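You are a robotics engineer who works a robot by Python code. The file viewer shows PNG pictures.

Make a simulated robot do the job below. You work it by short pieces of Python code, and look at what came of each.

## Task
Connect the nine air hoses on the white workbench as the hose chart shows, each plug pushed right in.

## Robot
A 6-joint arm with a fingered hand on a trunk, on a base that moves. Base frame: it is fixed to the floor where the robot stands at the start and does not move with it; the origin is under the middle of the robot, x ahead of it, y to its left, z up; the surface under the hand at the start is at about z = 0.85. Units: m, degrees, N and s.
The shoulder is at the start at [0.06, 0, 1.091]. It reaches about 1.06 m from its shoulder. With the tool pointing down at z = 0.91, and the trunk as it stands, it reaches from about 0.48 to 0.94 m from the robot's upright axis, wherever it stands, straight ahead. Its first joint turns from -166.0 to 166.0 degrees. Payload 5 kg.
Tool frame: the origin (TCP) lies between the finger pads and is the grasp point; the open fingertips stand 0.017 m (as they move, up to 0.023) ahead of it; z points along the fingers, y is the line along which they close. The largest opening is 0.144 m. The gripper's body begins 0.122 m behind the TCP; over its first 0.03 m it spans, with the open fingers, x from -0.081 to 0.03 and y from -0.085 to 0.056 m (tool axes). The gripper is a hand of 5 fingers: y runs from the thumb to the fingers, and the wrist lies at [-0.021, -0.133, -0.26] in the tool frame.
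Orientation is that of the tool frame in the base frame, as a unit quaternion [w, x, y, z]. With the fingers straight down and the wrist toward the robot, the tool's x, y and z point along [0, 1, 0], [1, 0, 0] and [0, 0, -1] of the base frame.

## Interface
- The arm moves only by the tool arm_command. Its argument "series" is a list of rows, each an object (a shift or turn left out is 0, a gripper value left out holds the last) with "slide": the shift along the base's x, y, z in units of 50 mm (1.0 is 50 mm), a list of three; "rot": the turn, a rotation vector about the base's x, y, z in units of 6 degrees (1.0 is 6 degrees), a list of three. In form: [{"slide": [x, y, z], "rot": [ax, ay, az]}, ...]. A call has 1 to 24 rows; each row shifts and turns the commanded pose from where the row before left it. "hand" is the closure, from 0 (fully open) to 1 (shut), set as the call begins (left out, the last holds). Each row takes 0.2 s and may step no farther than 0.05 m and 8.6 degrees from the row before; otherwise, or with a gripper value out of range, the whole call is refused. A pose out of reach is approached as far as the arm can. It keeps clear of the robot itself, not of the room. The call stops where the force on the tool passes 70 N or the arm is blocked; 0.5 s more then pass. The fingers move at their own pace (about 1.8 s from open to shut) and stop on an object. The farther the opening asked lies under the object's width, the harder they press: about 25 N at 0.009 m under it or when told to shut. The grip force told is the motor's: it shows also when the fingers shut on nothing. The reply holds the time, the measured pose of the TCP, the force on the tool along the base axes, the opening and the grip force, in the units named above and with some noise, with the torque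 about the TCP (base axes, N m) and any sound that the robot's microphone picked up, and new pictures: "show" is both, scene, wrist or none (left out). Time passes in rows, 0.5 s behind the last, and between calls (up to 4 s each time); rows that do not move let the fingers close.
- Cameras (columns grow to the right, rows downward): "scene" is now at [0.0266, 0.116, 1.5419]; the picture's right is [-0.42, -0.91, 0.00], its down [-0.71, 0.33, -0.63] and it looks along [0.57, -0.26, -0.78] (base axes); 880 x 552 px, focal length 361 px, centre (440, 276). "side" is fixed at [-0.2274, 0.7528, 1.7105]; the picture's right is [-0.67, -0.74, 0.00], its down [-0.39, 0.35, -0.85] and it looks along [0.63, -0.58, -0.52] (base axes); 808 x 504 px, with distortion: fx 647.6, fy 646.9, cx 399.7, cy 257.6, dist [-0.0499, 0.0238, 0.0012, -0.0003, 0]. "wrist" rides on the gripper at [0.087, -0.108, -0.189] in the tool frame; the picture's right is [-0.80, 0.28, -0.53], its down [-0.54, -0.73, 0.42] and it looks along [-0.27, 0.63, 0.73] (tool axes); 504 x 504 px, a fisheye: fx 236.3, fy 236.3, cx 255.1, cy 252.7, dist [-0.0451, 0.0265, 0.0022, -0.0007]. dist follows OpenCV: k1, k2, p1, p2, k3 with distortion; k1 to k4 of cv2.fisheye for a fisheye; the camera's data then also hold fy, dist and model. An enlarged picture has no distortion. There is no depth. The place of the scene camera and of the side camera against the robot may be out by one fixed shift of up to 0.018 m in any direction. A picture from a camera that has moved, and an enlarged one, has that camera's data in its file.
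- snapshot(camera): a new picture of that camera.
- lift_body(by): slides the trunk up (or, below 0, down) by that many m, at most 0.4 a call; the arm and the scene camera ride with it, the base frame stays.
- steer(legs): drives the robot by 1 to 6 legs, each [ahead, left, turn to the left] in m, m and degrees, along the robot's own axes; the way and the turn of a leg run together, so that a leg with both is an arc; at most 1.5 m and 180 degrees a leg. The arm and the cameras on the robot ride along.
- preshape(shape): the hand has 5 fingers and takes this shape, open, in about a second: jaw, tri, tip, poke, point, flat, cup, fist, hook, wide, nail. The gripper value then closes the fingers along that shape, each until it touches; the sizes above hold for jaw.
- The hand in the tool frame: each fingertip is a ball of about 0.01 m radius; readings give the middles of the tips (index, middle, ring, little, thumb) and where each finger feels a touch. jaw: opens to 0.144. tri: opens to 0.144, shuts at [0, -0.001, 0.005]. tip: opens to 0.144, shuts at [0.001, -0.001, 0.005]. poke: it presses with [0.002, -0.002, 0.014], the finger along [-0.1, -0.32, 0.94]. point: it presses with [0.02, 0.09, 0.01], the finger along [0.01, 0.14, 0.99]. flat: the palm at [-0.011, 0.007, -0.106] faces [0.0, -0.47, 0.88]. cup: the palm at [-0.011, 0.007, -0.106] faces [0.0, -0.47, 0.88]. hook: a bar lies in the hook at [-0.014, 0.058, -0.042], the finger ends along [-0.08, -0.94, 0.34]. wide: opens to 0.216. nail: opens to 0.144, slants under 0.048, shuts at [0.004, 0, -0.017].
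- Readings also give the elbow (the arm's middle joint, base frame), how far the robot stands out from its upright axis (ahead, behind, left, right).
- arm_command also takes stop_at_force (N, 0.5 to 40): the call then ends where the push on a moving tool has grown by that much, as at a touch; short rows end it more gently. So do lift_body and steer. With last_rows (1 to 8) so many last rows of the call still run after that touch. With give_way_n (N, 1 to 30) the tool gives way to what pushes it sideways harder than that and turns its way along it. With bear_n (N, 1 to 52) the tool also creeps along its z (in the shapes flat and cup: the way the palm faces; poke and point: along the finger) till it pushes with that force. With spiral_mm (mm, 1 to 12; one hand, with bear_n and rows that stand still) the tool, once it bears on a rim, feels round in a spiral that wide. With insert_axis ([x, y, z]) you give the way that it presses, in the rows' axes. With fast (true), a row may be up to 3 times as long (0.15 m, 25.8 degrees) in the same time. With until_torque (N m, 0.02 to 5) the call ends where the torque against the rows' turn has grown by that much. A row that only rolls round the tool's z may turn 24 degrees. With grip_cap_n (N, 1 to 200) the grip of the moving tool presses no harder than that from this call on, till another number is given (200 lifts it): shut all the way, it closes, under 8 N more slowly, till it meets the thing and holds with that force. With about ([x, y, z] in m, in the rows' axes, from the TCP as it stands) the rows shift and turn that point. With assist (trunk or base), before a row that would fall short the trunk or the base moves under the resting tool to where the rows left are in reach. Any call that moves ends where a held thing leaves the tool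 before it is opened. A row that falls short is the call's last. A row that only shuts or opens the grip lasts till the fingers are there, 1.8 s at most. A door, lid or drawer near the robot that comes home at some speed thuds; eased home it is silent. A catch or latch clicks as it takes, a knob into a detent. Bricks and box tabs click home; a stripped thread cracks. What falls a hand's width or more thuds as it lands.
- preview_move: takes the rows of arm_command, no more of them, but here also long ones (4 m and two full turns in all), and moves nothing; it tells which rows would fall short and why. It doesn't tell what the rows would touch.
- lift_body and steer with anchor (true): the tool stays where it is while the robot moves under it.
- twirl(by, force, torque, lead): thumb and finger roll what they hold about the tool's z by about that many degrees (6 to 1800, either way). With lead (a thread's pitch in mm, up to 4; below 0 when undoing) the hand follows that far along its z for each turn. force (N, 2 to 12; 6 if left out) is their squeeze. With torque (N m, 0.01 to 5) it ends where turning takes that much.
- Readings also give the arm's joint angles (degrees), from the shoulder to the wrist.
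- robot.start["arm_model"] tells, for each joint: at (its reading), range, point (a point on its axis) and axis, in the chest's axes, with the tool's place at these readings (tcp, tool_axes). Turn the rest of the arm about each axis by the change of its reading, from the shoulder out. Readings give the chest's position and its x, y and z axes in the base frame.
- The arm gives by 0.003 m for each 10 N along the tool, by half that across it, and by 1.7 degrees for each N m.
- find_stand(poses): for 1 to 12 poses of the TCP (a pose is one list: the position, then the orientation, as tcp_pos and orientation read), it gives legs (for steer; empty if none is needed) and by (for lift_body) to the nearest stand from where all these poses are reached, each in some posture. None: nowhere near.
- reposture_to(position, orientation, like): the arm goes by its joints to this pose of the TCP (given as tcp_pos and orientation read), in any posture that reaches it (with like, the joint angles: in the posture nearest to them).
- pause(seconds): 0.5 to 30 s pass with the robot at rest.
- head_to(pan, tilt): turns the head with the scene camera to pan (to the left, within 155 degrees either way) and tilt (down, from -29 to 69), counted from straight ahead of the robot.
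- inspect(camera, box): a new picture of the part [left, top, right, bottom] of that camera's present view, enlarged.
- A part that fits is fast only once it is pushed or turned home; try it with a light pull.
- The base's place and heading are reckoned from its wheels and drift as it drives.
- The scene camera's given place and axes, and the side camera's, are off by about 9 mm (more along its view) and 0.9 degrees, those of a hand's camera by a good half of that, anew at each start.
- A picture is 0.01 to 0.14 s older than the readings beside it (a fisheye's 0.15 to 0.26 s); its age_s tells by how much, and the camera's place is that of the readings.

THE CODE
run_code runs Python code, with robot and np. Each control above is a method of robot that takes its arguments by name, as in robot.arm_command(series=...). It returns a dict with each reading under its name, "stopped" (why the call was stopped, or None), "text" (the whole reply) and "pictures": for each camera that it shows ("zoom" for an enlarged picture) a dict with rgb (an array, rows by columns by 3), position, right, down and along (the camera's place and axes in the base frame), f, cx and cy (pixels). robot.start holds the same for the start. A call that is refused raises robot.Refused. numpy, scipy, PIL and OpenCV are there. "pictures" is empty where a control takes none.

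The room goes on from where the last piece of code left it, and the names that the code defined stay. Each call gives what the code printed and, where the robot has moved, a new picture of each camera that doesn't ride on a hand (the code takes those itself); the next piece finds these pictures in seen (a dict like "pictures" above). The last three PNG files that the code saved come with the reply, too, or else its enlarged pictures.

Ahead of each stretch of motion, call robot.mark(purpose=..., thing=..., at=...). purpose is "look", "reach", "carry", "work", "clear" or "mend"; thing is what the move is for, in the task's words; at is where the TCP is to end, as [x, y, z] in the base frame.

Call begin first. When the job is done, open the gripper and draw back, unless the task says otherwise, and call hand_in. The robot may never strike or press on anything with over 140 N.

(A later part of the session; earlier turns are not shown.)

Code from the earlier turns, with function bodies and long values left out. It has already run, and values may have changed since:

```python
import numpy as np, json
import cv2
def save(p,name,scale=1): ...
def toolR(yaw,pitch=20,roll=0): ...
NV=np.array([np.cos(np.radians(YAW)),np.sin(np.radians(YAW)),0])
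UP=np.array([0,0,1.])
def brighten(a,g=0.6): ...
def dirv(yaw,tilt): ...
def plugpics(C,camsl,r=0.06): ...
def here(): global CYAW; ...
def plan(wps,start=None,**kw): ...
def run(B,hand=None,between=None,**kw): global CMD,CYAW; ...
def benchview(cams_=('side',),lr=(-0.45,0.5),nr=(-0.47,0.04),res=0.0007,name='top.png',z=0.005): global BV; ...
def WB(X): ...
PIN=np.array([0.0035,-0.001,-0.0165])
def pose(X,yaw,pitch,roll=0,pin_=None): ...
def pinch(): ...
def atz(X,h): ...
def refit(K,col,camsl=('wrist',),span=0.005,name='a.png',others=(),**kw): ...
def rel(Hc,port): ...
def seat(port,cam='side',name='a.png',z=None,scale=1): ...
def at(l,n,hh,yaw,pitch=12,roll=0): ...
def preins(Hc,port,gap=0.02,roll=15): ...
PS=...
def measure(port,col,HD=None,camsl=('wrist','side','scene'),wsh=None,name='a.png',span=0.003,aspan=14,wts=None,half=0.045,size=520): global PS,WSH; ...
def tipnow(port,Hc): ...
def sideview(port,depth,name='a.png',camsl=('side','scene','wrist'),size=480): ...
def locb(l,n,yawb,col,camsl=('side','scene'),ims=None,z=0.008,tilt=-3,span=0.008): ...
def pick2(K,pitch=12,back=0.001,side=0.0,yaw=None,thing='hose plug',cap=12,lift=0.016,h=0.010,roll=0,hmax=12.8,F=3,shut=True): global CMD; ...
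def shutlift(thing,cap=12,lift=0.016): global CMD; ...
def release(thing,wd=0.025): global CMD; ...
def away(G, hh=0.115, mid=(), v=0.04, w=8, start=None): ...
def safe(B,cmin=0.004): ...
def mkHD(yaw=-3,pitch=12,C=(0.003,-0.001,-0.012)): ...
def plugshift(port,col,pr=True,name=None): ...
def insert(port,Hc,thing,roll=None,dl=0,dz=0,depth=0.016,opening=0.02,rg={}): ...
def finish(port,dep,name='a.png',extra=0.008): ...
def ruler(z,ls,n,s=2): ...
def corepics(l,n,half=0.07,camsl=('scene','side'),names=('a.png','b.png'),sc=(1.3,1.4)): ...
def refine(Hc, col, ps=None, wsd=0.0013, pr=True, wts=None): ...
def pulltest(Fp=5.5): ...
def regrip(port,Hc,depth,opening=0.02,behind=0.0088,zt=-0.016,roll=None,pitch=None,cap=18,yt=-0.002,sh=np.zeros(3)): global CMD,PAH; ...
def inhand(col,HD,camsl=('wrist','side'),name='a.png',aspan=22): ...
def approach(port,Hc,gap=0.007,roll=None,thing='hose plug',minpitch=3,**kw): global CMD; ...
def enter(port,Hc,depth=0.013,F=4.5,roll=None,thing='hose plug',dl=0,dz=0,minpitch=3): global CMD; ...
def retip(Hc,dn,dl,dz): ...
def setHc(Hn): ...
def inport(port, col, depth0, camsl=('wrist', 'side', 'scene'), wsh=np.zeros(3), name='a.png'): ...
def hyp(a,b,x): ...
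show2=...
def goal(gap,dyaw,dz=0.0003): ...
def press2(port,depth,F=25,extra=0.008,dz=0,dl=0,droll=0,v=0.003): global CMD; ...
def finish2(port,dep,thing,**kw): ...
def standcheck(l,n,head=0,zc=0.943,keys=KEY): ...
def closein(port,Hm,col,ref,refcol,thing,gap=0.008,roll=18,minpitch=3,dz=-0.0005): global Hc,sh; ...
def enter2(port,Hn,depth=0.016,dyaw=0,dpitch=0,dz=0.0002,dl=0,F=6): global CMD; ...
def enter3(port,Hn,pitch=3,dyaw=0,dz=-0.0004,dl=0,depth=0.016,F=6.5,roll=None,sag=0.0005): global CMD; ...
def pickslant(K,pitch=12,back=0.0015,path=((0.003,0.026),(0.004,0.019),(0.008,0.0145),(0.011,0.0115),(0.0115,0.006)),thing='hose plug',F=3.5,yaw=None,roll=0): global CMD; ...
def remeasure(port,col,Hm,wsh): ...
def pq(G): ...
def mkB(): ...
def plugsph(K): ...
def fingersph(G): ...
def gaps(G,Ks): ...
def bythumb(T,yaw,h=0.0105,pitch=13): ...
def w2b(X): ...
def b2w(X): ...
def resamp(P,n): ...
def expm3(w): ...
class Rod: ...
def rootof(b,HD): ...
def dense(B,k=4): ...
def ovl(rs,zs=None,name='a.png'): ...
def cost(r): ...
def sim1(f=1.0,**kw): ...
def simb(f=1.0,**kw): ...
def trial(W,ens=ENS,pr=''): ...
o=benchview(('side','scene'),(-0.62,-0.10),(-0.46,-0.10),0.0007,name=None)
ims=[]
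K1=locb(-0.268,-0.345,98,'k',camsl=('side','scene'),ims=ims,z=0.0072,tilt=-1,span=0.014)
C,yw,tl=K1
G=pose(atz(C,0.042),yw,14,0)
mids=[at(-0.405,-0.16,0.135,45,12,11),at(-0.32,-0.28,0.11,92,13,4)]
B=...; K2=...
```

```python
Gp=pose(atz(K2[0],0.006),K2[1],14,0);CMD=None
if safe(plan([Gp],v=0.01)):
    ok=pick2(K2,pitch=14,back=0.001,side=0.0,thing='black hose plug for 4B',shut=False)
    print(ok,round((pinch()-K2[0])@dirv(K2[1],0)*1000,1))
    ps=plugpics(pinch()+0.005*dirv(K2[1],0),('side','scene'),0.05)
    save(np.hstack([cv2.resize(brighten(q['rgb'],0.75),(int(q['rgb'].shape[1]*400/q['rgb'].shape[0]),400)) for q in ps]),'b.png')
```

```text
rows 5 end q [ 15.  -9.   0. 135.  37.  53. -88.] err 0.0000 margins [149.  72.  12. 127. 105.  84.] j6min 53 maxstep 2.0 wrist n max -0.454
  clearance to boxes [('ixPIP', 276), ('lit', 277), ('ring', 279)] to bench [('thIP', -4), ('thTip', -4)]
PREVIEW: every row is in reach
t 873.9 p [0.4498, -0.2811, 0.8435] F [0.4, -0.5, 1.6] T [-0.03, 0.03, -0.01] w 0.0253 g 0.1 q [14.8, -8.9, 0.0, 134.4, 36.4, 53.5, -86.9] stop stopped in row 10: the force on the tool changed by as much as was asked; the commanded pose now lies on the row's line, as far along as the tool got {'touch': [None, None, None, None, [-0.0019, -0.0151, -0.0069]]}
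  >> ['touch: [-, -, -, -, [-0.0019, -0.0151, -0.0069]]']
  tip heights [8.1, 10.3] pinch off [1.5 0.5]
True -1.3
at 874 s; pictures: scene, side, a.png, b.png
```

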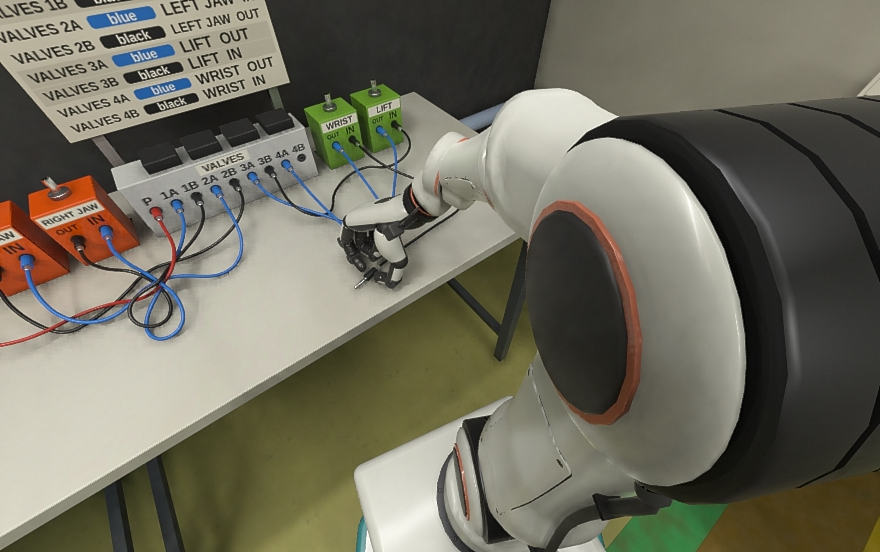

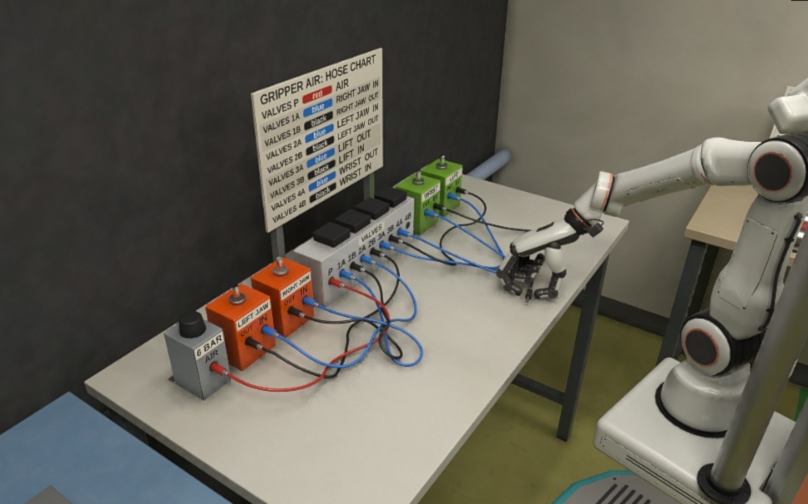

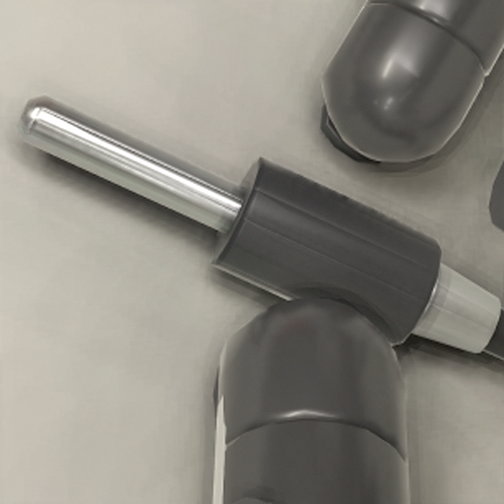

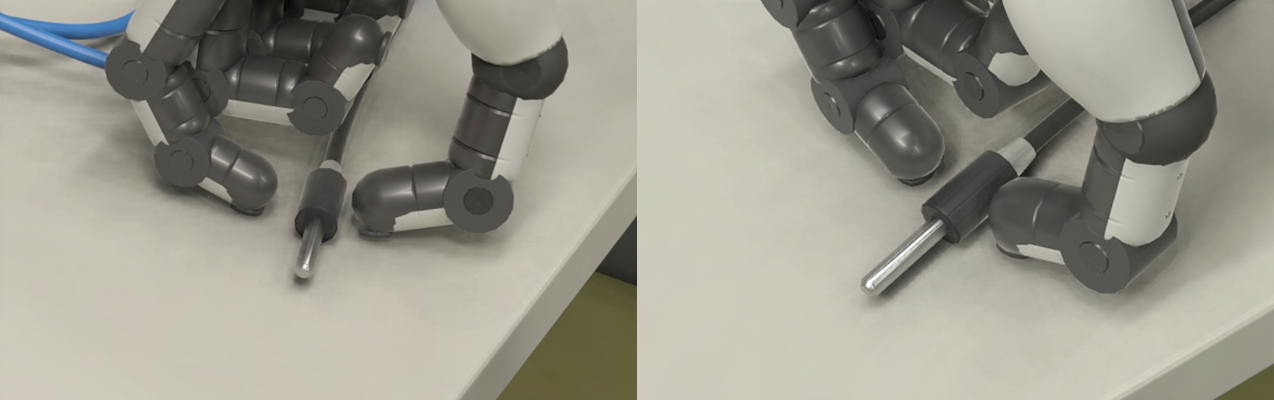

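```python
ok=shutlift('black hose plug for 4B',cap=14,lift=0.018)
HD=mkHD(-1,13,C=(0.0042,-0.0018,-0.0130))
Hc=inhand('k',HD,camsl=('wrist','side','scene'))
G=preins(HD,'4B',gap=0.017,roll=19);print(G, WB(G[:3]+toolR(*G[3:])@PIN))
W=[at(-0.262,-0.325,0.07,106,13,2),at(-0.268,-0.25,0.125,68,13,8),at(-0.292,-0.14,0.112,26,12,16),G+np.r_[-0.012*NV+0.014*UP,2,0,0],G]
B=plan(W,v=0.035,w=8)
print(safe(B))
```

```text
t 875.6 p [0.4495, -0.2803, 0.8431] F [-0.2, 0.0, 3.0] T [0.0, -0.02, 0.01] w 0.0102 g 5.1 q [14.8, -8.9, 0.0, 134.6, 36.6, 53.4, -87.1] stop None {'touch': [[0.0032, 0.0055, -0.0138], None, None, None, [0.0022, -0.0094, -0.0131]]}
  tips [0.0039, 0.0142, -0.0158] [0.0034, -0.0179, -0.0175] ['touch: [[0.0032, 0.0055, -0.0138], -, -, -, [0.0022, -0.0094, -0.0131]]']
t 876.9 p [0.4492, -0.279, 0.861] F [-0.4, 0.3, -1.5] T [-0.04, 0.0, -0.01] w 0.0095 g 6.2 q [14.7, -10.6, 0.0, 133.4, 33.9, 55.5, -84.6] stop None {'touch': [[0.0037, 0.0058, -0.0152], None, None, None, [0.0032, -0.0075, -0.016]]}
  >> ['touch: [[0.0037, 0.0058, -0.0152], -, -, -, [0.0032, -0.0075, -0.016]]']
  err mm [-0.3  1.3 -0.1] deg [-0.09 -0.32  0.09]
fit3 C [ 0.0042 -0.0027 -0.0131] yaw -2.4 pitch 13.2 scores [0.37, 0.45, 0.71] alt [(0.117, [-0.6, 0.1, 3.5]), (0.149, [-0.5, 0.3, 2.8]), (0.232, [-2.3, -1.9, 4.6])]
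[ 0.7354 -0.2414  0.8956 12.476  12.6557 18.997 ] [-0.3056 -0.0607  0.0608]
rows 16 end q [-11.  29.   0.  74. -42.  79.  79.] err 0.0000 margins [149.  67.  14. 122.  85.  87.] j6min 45 maxstep 18.0 wrist n max -0.137
  clearance to boxes [('thTip', 50), ('thenar', 50), ('thIP', 50)] to bench [('thIP', 16), ('thTip', 17)]
PREVIEW: every row is in reach
True
at 877 s; pictures: scene, side, a.png
```

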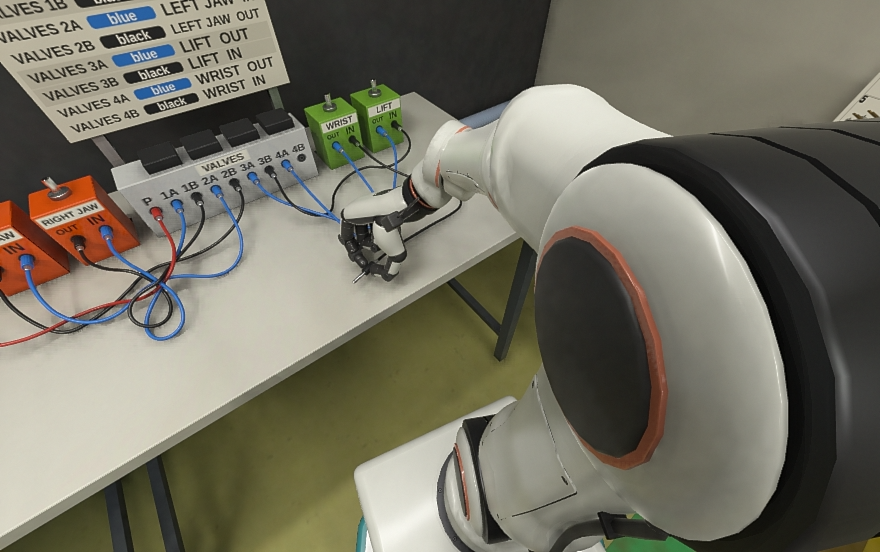

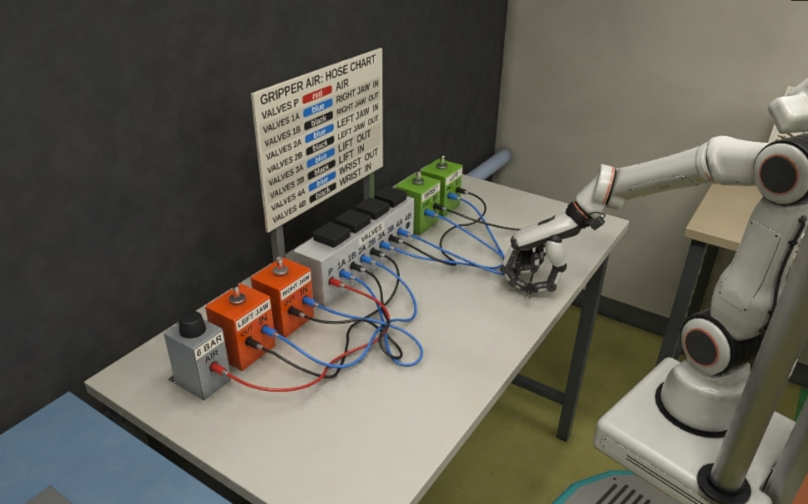

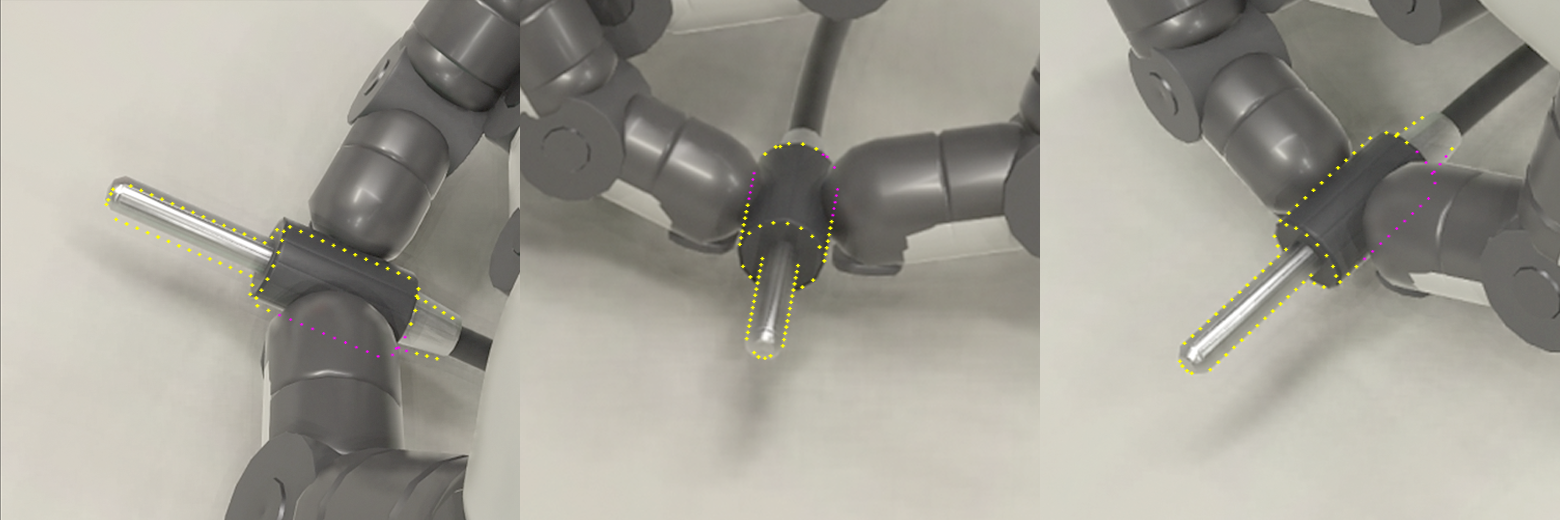

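```python
HD=mkHD(-3.5,11.5,C=(0.004,-0.0018,-0.0118))
G=preins(HD,'4B',gap=0.017,roll=19)
W=[at(-0.262,-0.325,0.07,106,13,2),at(-0.268,-0.25,0.125,68,13,8),at(-0.292,-0.14,0.112,26,12,16),G+np.r_[-0.012*NV+0.014*UP,2,0,0],G]
B=plan(W,v=0.035,w=7.5)
if safe(B):
    robot.mark(purpose='carry',thing='black hose plug to 4B',at=G[:3].tolist())
    r=run(B,grip_cap_n=16)
    sh=plugshift('4A','b')[0];print(sh)
    Hc=measure('4B','k',HD,wsh=sh)
    Hm=refine(Hc,'k');Hm['e']=rel(Hm,'4B');show2(Hm)
```

```text
rows 17 end q [-11.  32.   0.  70. -44.  84.  77.] err 0.0000 margins [149.  67.  14. 120.  80.  87.] j6min 45 maxstep 17.0 wrist n max -0.125
  clearance to boxes [('thenar', 47), ('thIP', 48), ('thTip', 49)] to bench [('thIP', 16), ('thTip', 17)]
PREVIEW: every row is in reach
t 881.7 p [0.736, -0.2405, 0.8985] F [0.7, -0.4, -0.1] T [-0.01, 0.02, 0.01] w 0.0067 g 6.8 q [-10.8, 31.5, 0.0, 70.1, -44.0, 84.4, 77.0] stop None {'touch': [[0.0038, 0.0051, -0.0134], None, None, None, [0.0035, -0.0079, -0.0143]]}
  >> ['touch: [[0.0038, 0.0051, -0.0134], -, -, -, [0.0035, -0.0079, -0.0143]]']
  err mm [1.  1.4 1.7] deg [ 0.2   0.13 -0.03]
plugshift 4A n 0.4 s 0.6 score 0.76 n,l,z [ 0.4  0.6 -0. ]
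[ 0.0002  0.0007 -0.    ]
   side port off l 0.1 z -0.1 (0.99)
fit3 C [ 0.0037 -0.0013 -0.0098] yaw -5.0 pitch 8.0 scores [0.57, 0.23, 0.36] alt [(0.16, [0.1, -1.4, -7.1])]
  tip n,l,z [-15.8   1.6   2.5] axis yaw 0.5 tilt 3.9
refine C [ 0.0037 -0.0003 -0.0095] yaw -5.8 pitch 8.4 wrist shift n,l,z [-0.2  1.   0.5] scores [0.56, 0.23, 0.38]
  tip n,l,z [-16.    2.4   2.4] axis yaw 1.3 tilt 3.8
at 885 s; pictures: scene, side, a.png
```

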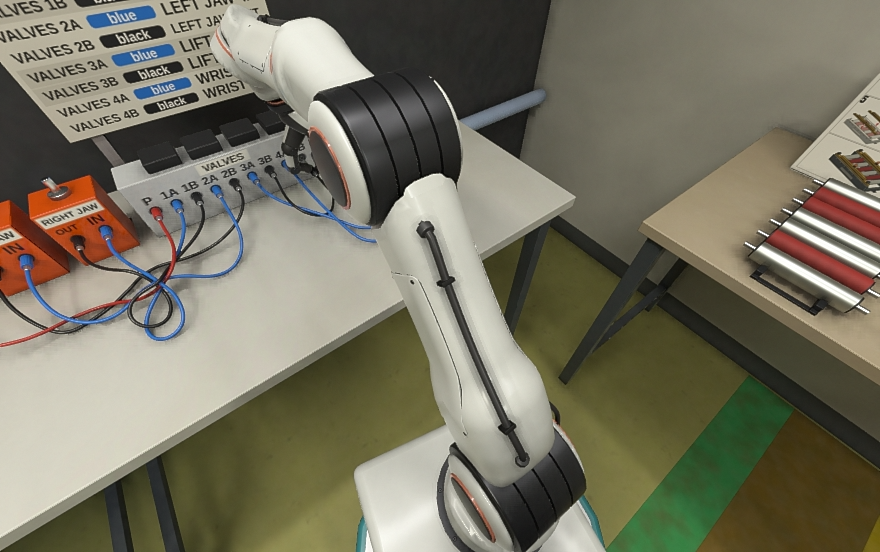

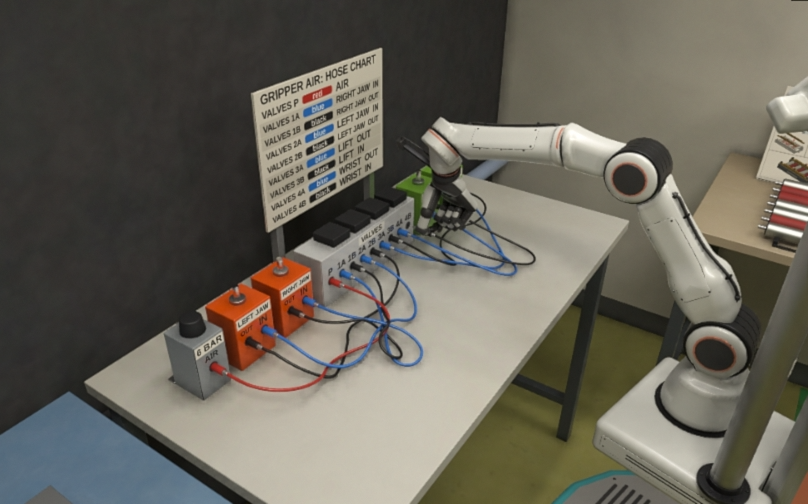

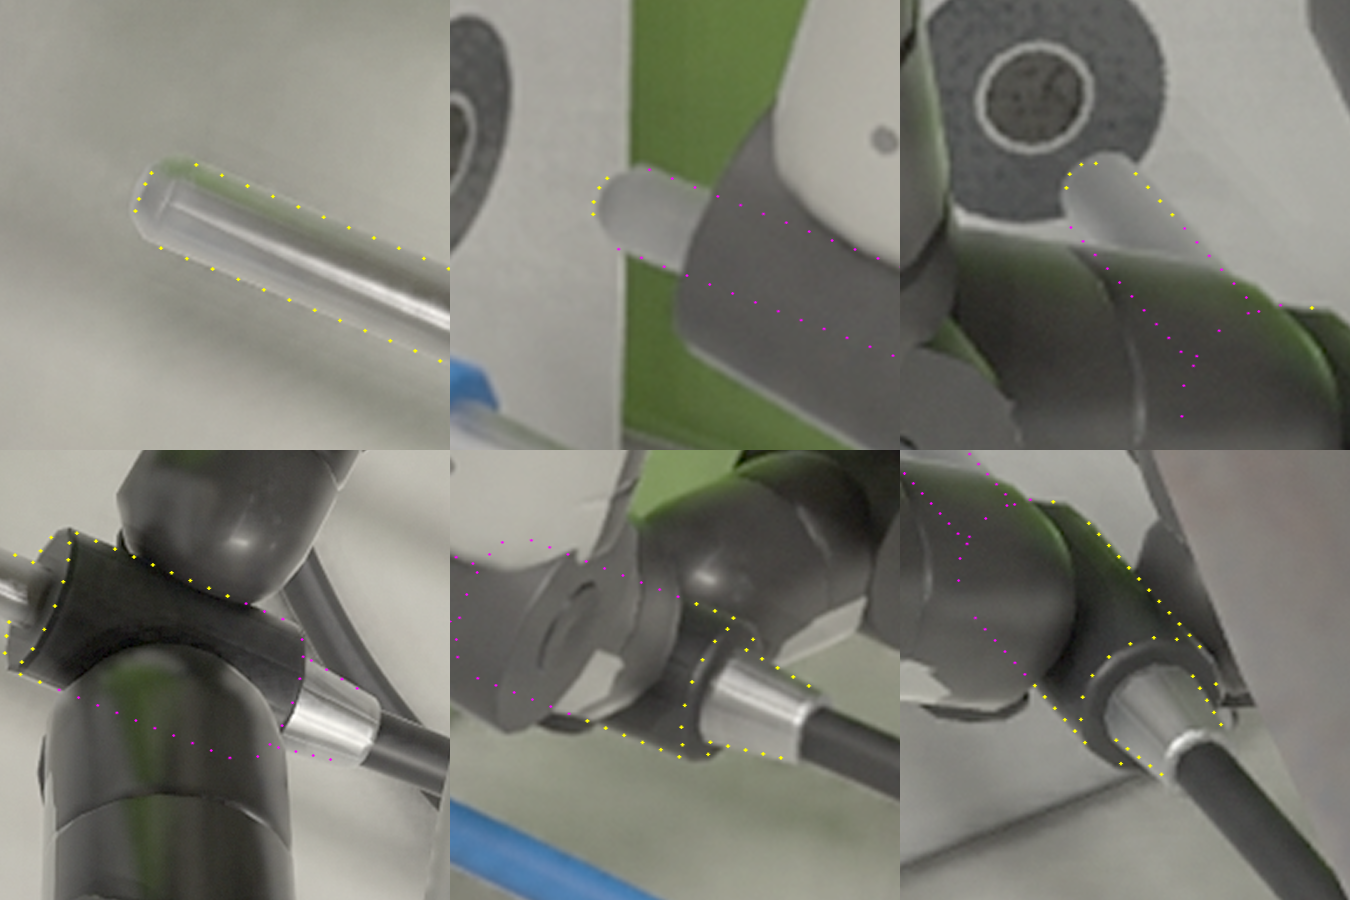

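```python
Hm=remeasure('4B','k',Hm,sh)
Hn=closein('4B',Hm,'k','4A','b','black hose plug',gap=0.007,roll=19,minpitch=3,dz=-0.0003)
print(here())
```

```text
side port off l 0.1 z -0.1 (0.99)
fit3 C [ 0.0037 -0.0009 -0.0094] yaw -5.9 pitch 7.5 scores [0.66, 0.22, 0.37] alt []
  tip n,l,z [-15.8   1.8   2.5] axis yaw 1.1 tilt 4.7
refine C [ 0.0035 -0.0004 -0.0088] yaw -6.1 pitch 7.4 wrist shift n,l,z [0.1 0.5 0.8] scores [0.56, 0.22, 0.43]
  tip n,l,z [-15.8   2.2   2.7] axis yaw 1.3 tilt 4.9
rows 3 end q [-11.  38.   0.  59. -48.  97.  70.] err 0.0000 margins [153.  80.  57. 116.  67.  95.] j6min 85 maxstep 4.0 wrist n max -0.091
  clearance to boxes [('thenar', 32), ('thMCP', 35), ('thIP', 35)] to bench [('ixDIP', 45), ('ixTip', 47)]
PREVIEW: every row is in reach
t 886.0 p [0.7451, -0.2426, 0.8973] F [-0.9, 0.5, 0.0] T [0.02, 0.0, -0.02] w 0.0067 g 7.2 q [-10.9, 38.0, 0.0, 59.3, -48.1, 96.4, 70.4] stop None {'touch': [[0.0041, 0.0047, -0.0132], None, None, None, [0.0042, -0.0084, -0.0138]]}
  >> ['touch: [[0.0041, 0.0047, -0.0132], -, -, -, [0.0042, -0.0084, -0.0138]]']
  err mm [ 1.1 -2.8 -1.9] deg [ 0.05 -0.25 -0.14]
plugshift 4A n 1.8 s -2.1 score 0.71 n,l,z [ 1.8 -2.1 -0.4]
   side port off l 0.0 z -0.1 (0.98)
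fit3 C [ 0.0021 -0.0026 -0.0087] yaw -4.7 pitch 6.9 scores [0.57, 0.2, 0.02] alt [(0.083, [-3.0, -0.2, 2.7]), (0.087, [-2.5, 0.6, 6.6])]
  tip n,l,z [-7.8 -2.2 -2.8] axis yaw -1.4 tilt -0.3
refine C [ 0.0019 -0.0019 -0.0079] yaw -5.1 pitch 7.2 wrist shift n,l,z [-0.6 -0.5  0.4] scores [0.49, 0.19, 0.02]
  tip n,l,z [-8.5 -2.8 -3.5] axis yaw -0.9 tilt -0.4
[ 0.7451 -0.2426  0.8973  7.1107  5.0166 18.7428]
at 886 s; pictures: scene, side, a.png
```

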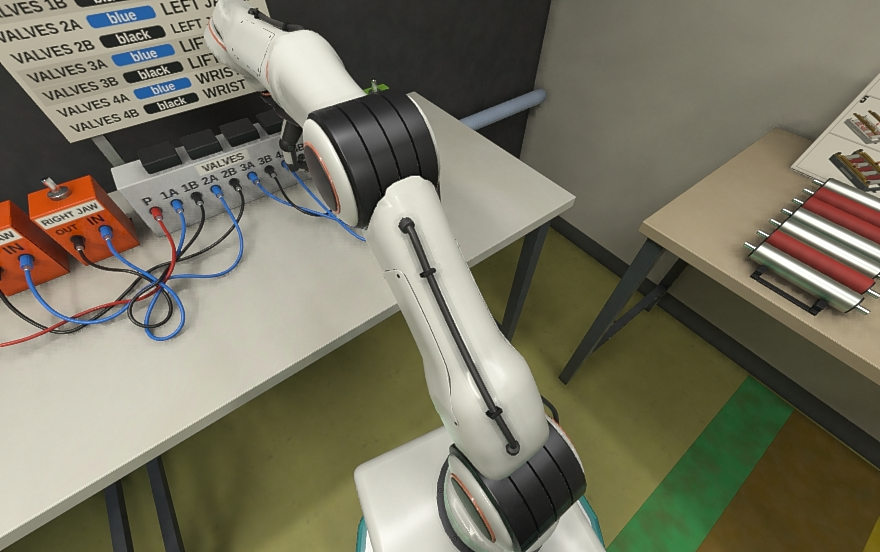

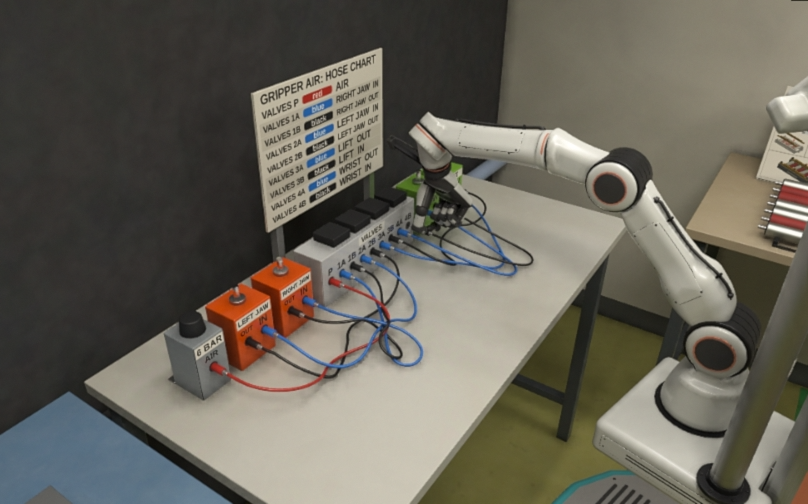

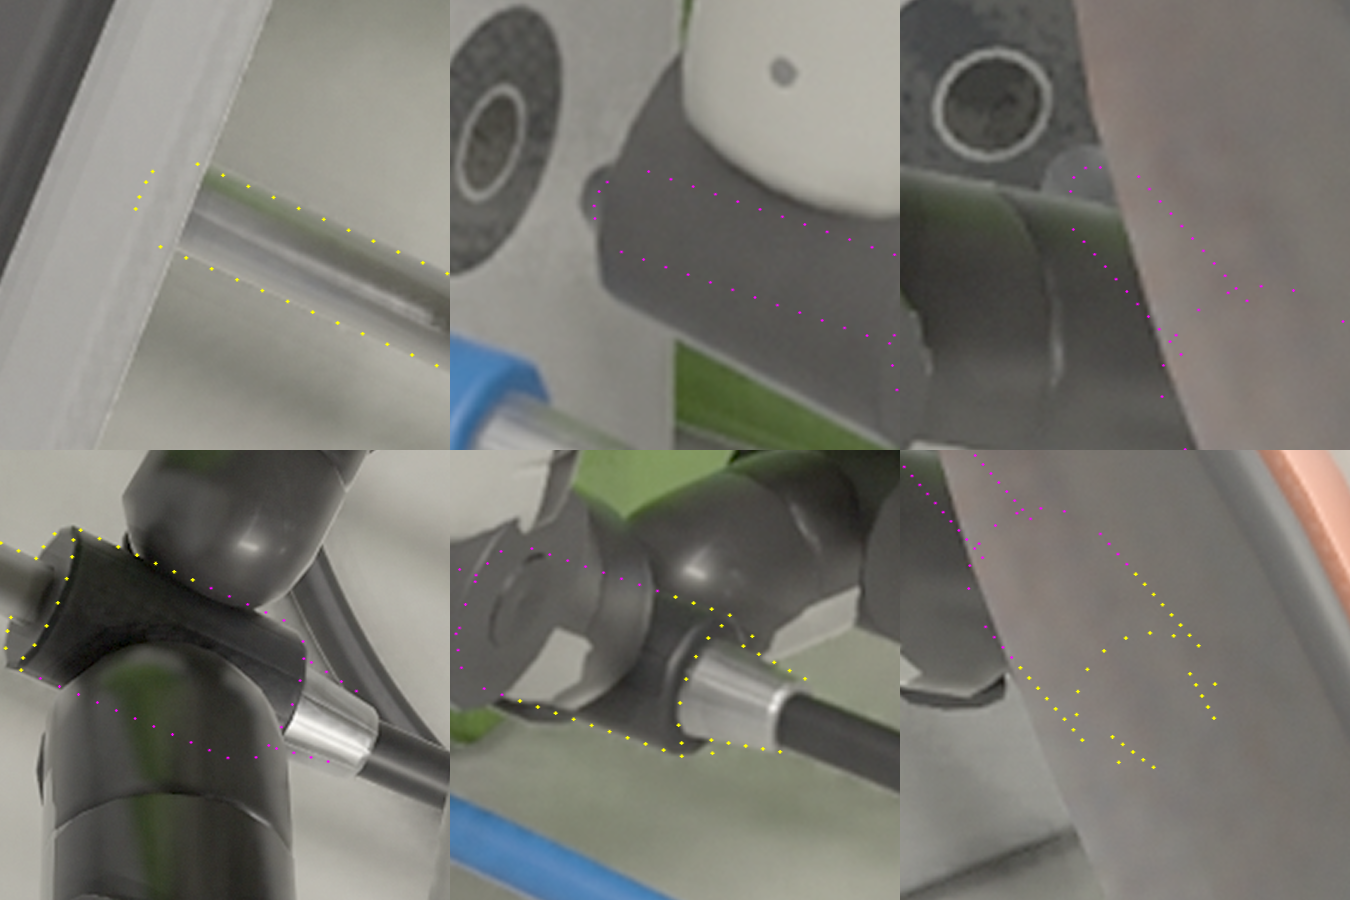

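```python
sh=plugshift('4A','b')[0]
Hn=remeasure('4B','k',Hm,sh);show2(Hn)
print(here(),PS[0].get('age_s'))
```

```text
plugshift 4A n 1.8 s -2.1 score 0.72 n,l,z [ 1.8 -2.1 -0.4]
   side port off l 0.0 z -0.1 (0.98)
fit3 C [ 0.002  -0.003  -0.0092] yaw -5.3 pitch 5.2 scores [0.58, 0.2, 0.02] alt [(0.058, [-2.7, -0.5, 0.6]), (0.062, [-2.4, 0.0, 3.3])]
  tip n,l,z [-7.9 -1.9 -0.9] axis yaw -1.3 tilt 1.5
refine C [ 0.0024 -0.0025 -0.0086] yaw -5.4 pitch 6.0 wrist shift n,l,z [-0.2 -0.   0.3] scores [0.5, 0.21, 0.02]
  tip n,l,z [-7.7 -2.  -1.8] axis yaw -1.0 tilt 0.8
[ 0.7451 -0.2426  0.8973  7.1107  5.0166 18.7428] 0.192
at 886 s; pictures: a.png
```

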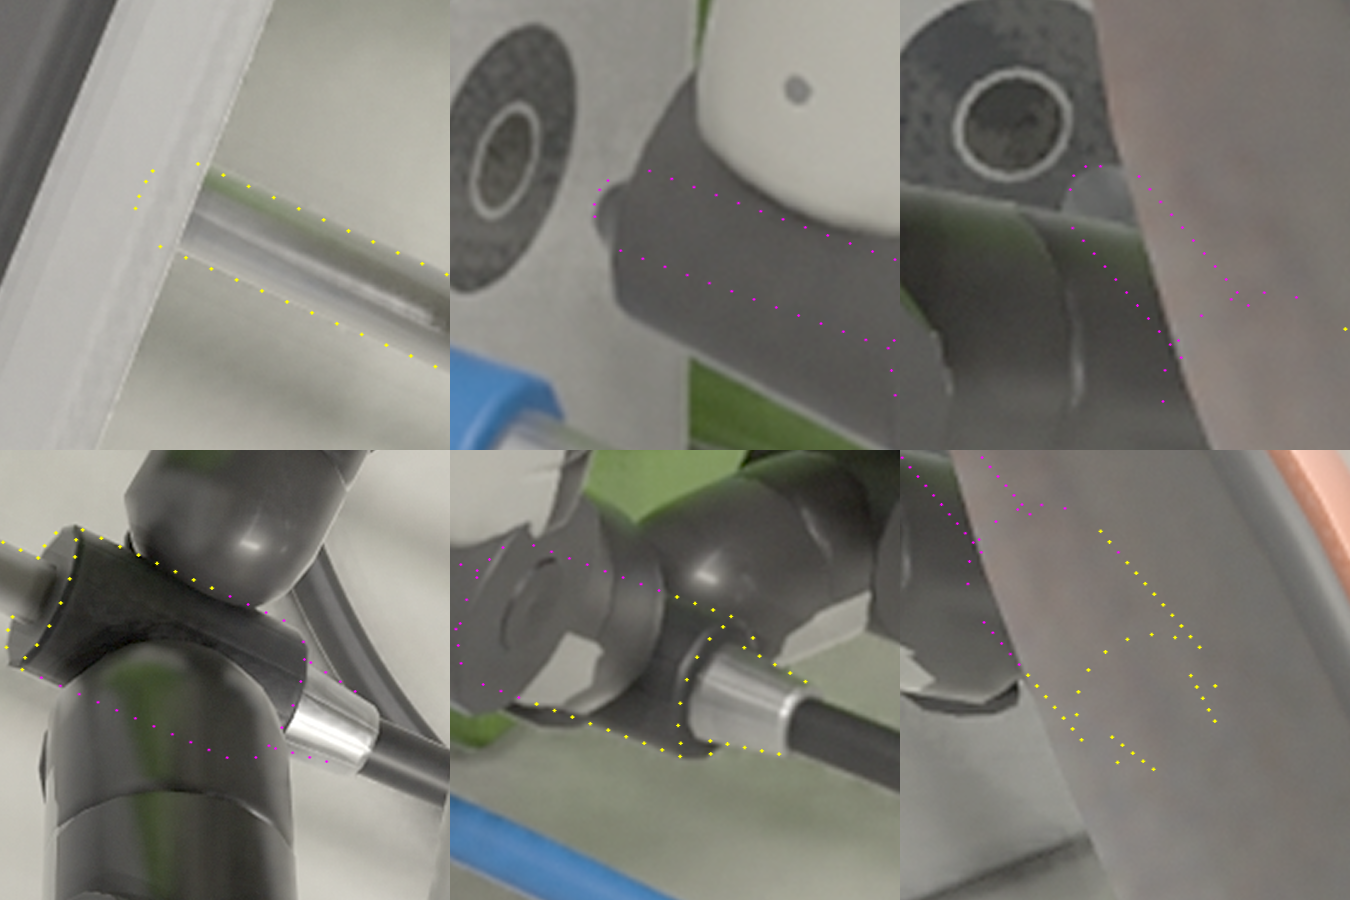

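```python
e=enter3('4B',Hn,pitch=4.4,dyaw=0.7,dz=0.0005,dl=0.0001,sag=0.0008,depth=0.016)
```

```text
clearance to boxes [('thMCP', 10), ('thIP', 11), ('thenar', 11)] to bench [('ixDIP', 44), ('ixTip', 46)]
t 888.6 p [0.7656, -0.235, 0.9009] F [-2.2, -0.2, -0.8] T [0.01, -0.05, 0.03] w 0.0066 g 15.7 q [-10.9, 44.0, 0.0, 48.9, -50.3, 102.1, 65.4] stop None {'touch': [[0.0006, 0.0053, -0.0098], None, None, None, [0.0038, -0.008, -0.0121]]}
  >> ['touch: [[0.0006, 0.0053, -0.0098], -, -, -, [0.0038, -0.008, -0.0121]]']
  err mm [-2.2  0.8  0.4] deg [ 0.04  0.16 -0.  ]
  depth, centre l,z [14.1  1.3  1.2] F n,l,z [-2.2  0.3 -0.8]
at 889 s; pictures: scene, side, a.png
```

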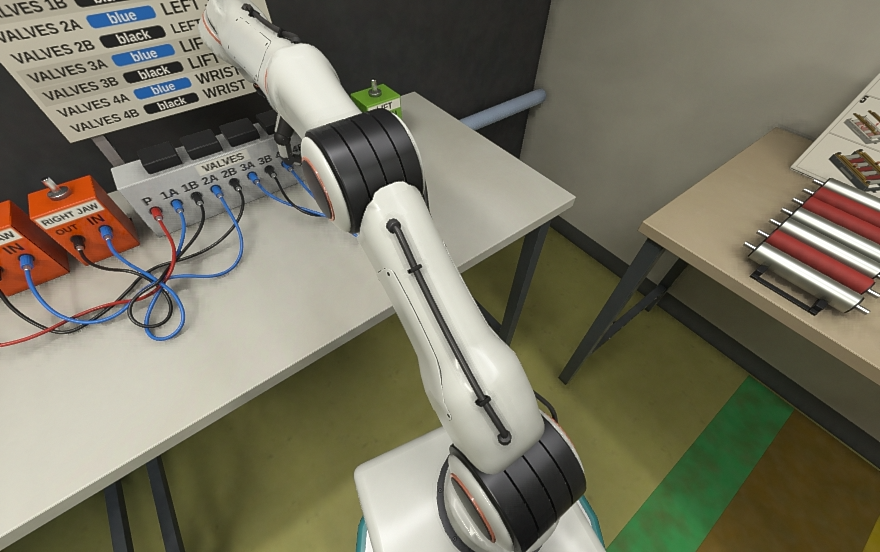

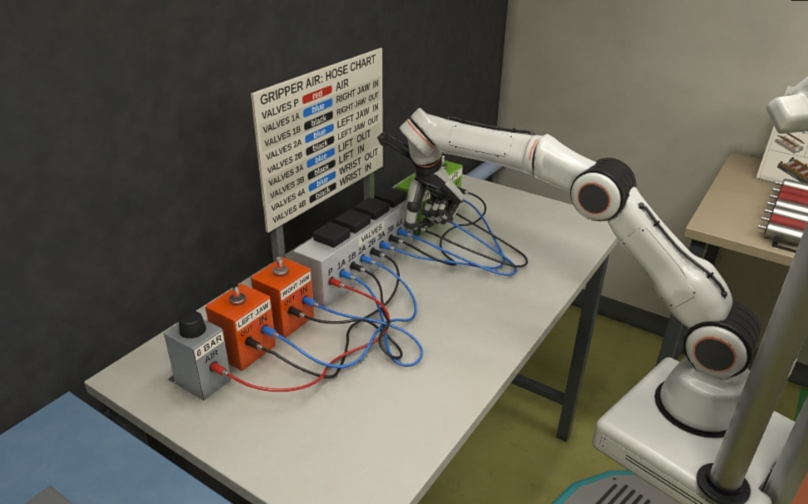

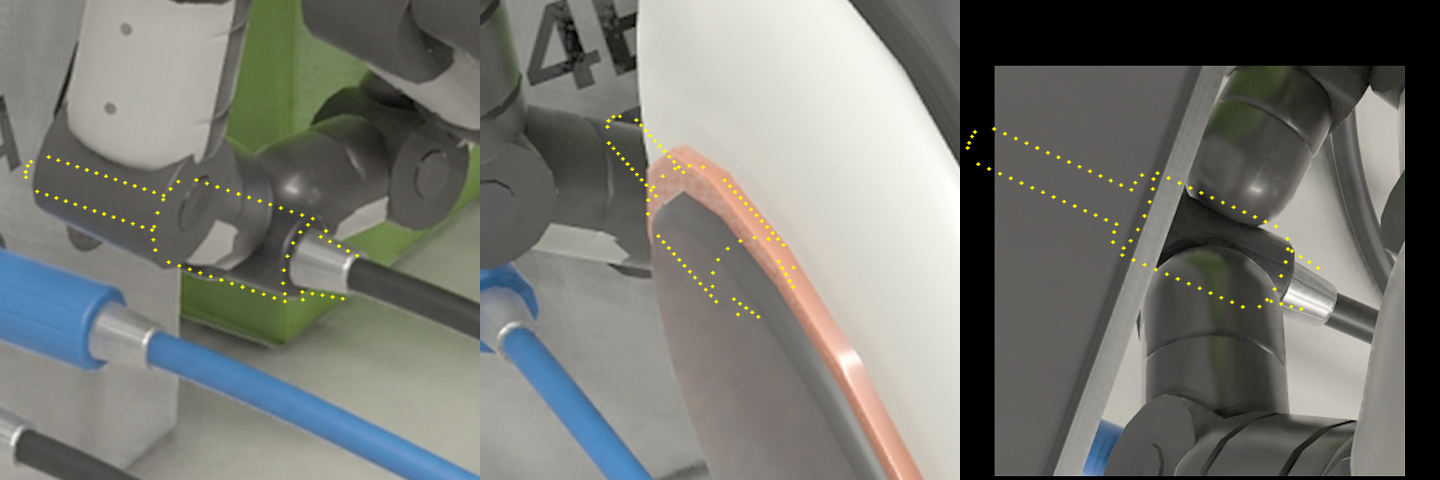

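```python
r=regrip('4B',Hn,0.0142,behind=0.0096,zt=-0.016,cap=15,pitch=11,roll=19)
sh=plugshift('4A','b')[0]
dep,Cp,dp=inport('4B','k',0.0142,camsl=('wrist','side'),wsh=sh,name='b.png')
sideview('4B',dep,name='a.png',camsl=('side','wrist'))
```

```text
t 891.0 p [0.745, -0.2387, 0.8901] F [-0.1, -0.1, 0.3] T [0.0, 0.04, 0.0] w 0.0207 g 0.1 q [-10.6, 32.4, 0.0, 69.7, -42.7, 82.0, 75.9] stop None {}
  err mm [ 0.8 -0.1 -2.7] deg [0.21 0.05 0.14]
t 892.2 p [0.7449, -0.2387, 0.8901] F [-1.0, 0.6, 0.6] T [0.02, 0.0, -0.04] w 0.0029 g 15.2 q [-10.7, 32.5, 0.0, 69.5, -42.9, 82.3, 75.8] stop None {'touch': [[0.0057, 0.0019, -0.0174], None, None, None, [0.0036, -0.0052, -0.0182]]}
  tips [0.0049, 0.01, -0.0163] [0.0034, -0.0138, -0.0179] ['touch: [[0.0057, 0.0019, -0.0174], -, -, -, [0.0036, -0.0052, -0.0182]]']
  port axis in tool [ 0.0038 -0.0032 -0.0186]
plugshift 4A n 0.7 s -0.6 score 0.73 n,l,z [ 0.7 -0.6 -0. ]
inport depth 14.3 yaw 0.2 tilt 2.0 centre off l,z [-0.1 -1.1] [np.float64(0.54), np.float64(0.54), np.float64(0.54), np.float64(0.54)]
at 892 s; pictures: scene, side, b.png, a.png
```

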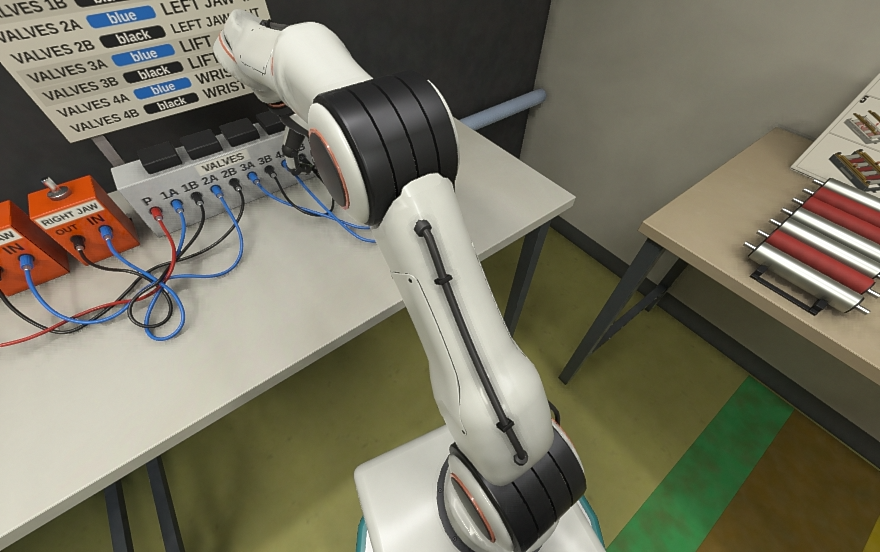

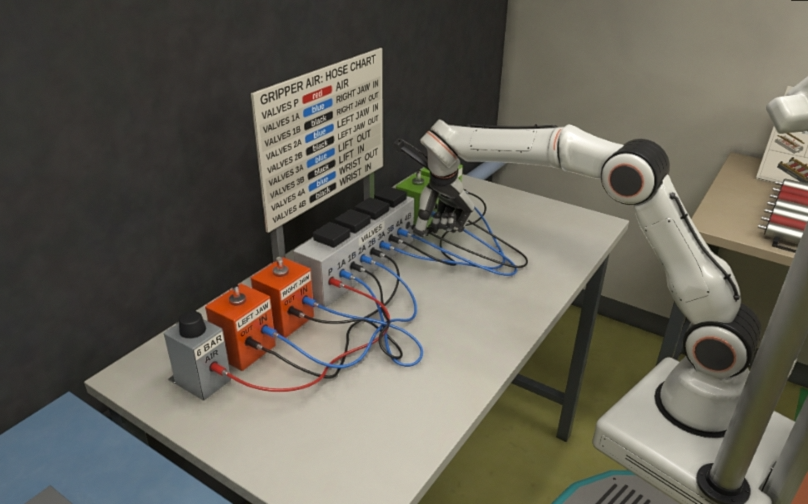

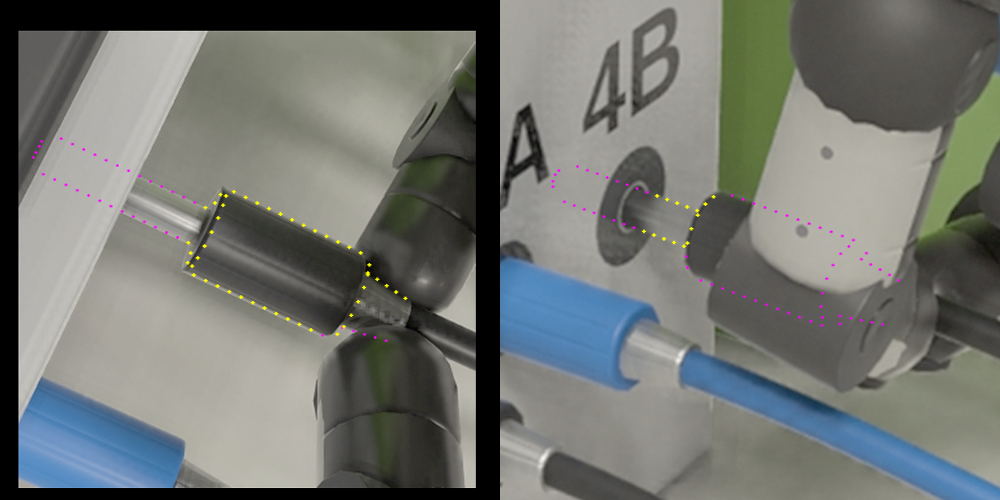

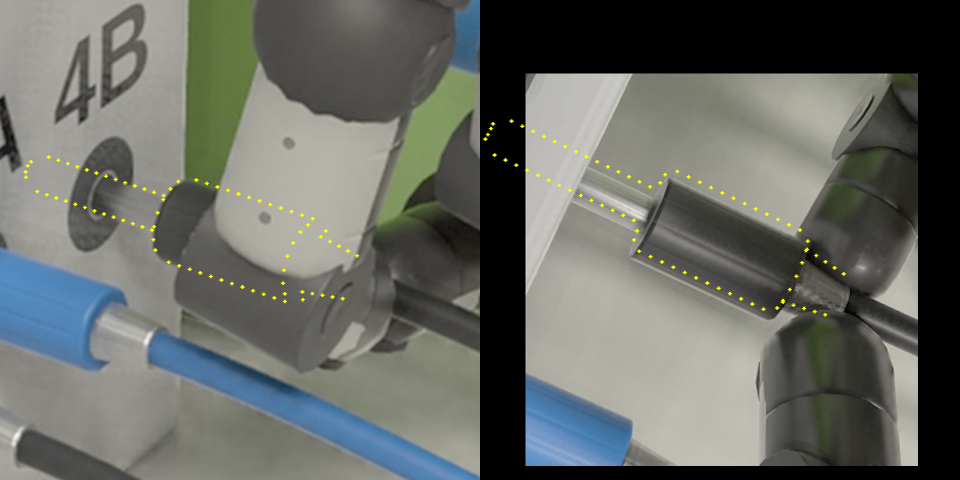

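```python
sn=finish2('4B',0.0133,'black hose plug',dz=0.0015,dl=0.0)
```

```text
t 894.4 p [0.7628, -0.2349, 0.8927] F [-19.7, -3.3, 0.2] T [0.09, -0.28, -0.16] w 0.0022 g 15.5 q [-10.7, 36.5, 0.0, 63.0, -43.7, 85.4, 74.2] stop None {'touch': [[0.0068, 0.0039, -0.0168], None, None, None, [0.0011, -0.0044, -0.0178]], 'heard': 'snap'}
  >> ['touch: [[0.0068, 0.0039, -0.0168], -, -, -, [0.0011, -0.0044, -0.0178]]', 'heard: snap']
  err mm [-5.5 -1.8  1.1] deg [-0.35  0.05 -0.09]
  moved n,l,z [18.3 -0.5  2.6] F n,l,z [-19.9   1.4   0.2]
snap True
t 895.4 p [0.7592, -0.2354, 0.8925] F [6.2, 0.2, -1.6] T [-0.01, 0.11, 0.02] w 0.0021 g 15.3 q [-10.7, 35.2, 0.0, 64.9, -43.5, 84.4, 74.4] stop None {'touch': [[0.006, 0.0027, -0.017], None, None, None, [0.0031, -0.0045, -0.0169]]}
  >> ['touch: [[0.006, 0.0027, -0.017], -, -, -, [0.0031, -0.0045, -0.0169]]']
  err mm [ 6.8  2.  -0.2] deg [ 0.47 -0.03 -0.02]
  moved n,l,z [-3.6  0.4 -0.2] F n,l,z [ 6.1 -1.3 -1.6]
pull 6.1
at 895 s; pictures: scene, side, a.png
```

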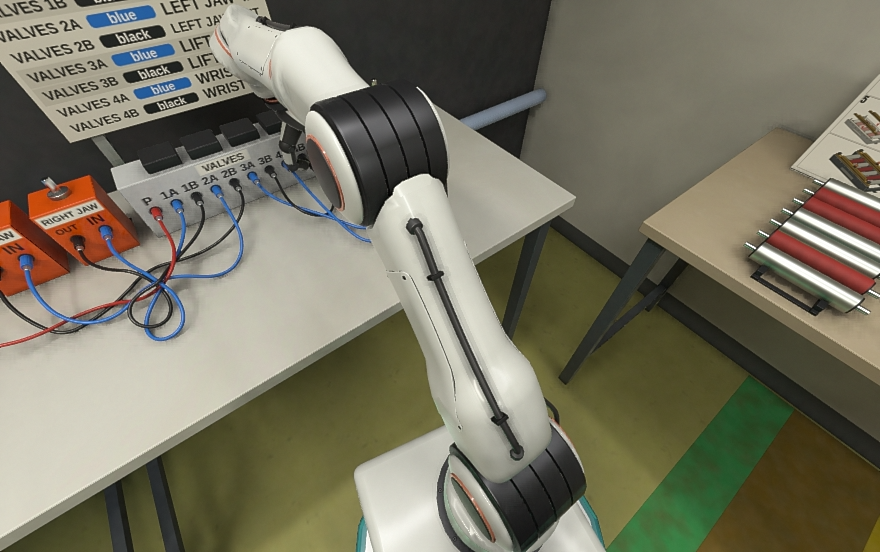

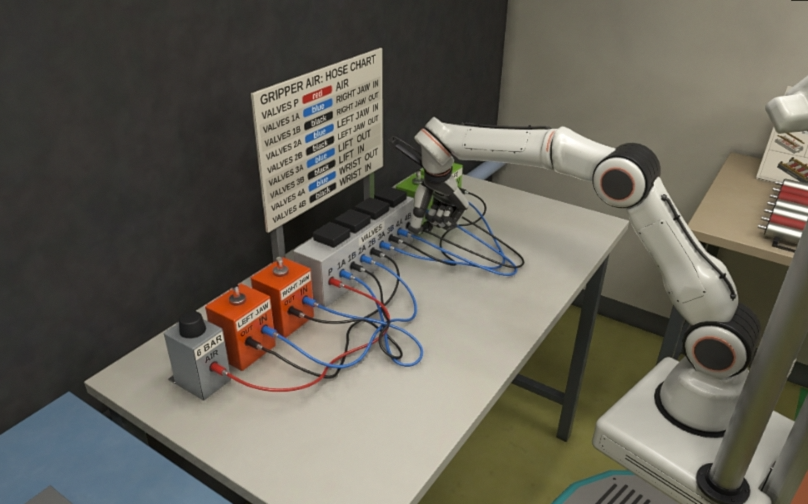

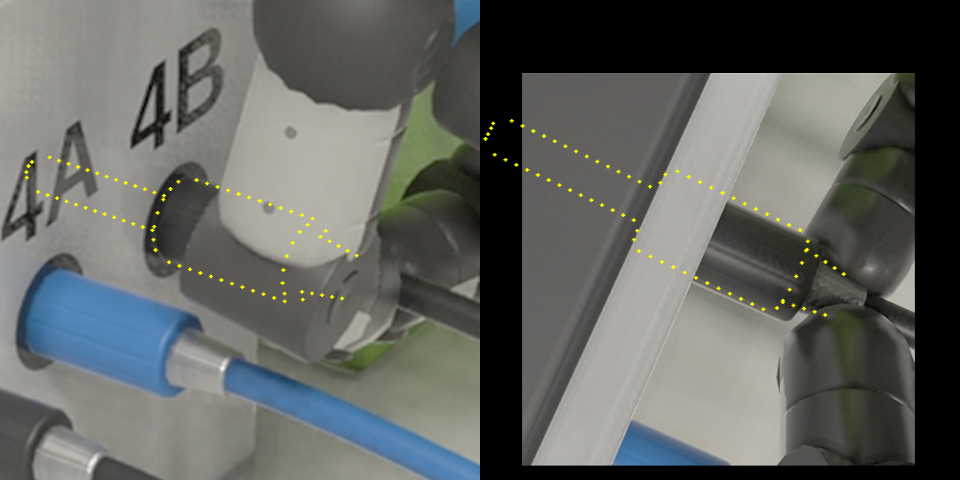

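```python
seat('4B',name='b.png',scale=0.8)
m=here();GE=at(-0.45,-0.30,0.24,45,13,5)
def backoff():
    m=here();a=m+np.r_[-0.005*NV+0.016*UP,0,0,0];b=m+np.r_[-0.025*NV+0.045*UP,2,0,0]
    return plan([a,b,at(-0.35,-0.16,0.18,26,12,13),GE],v=0.04,w=8,start=m)
B=backoff();print(safe(B))
```

```text
rows 11 end q [ 14. -14.   0. 104. -27.  66.  21.] err 0.0000 margins [150.  70.  43. 120.  77.  97.] j6min 66 maxstep 10.0 wrist n max -0.105
  clearance to boxes [('thenar', 24), ('thTip', 25), ('thIP', 25)] to bench [('ixDIP', 39), ('ixTip', 41)]
PREVIEW: every row is in reach
True
at 895 s; pictures: scene, side, b.png
```

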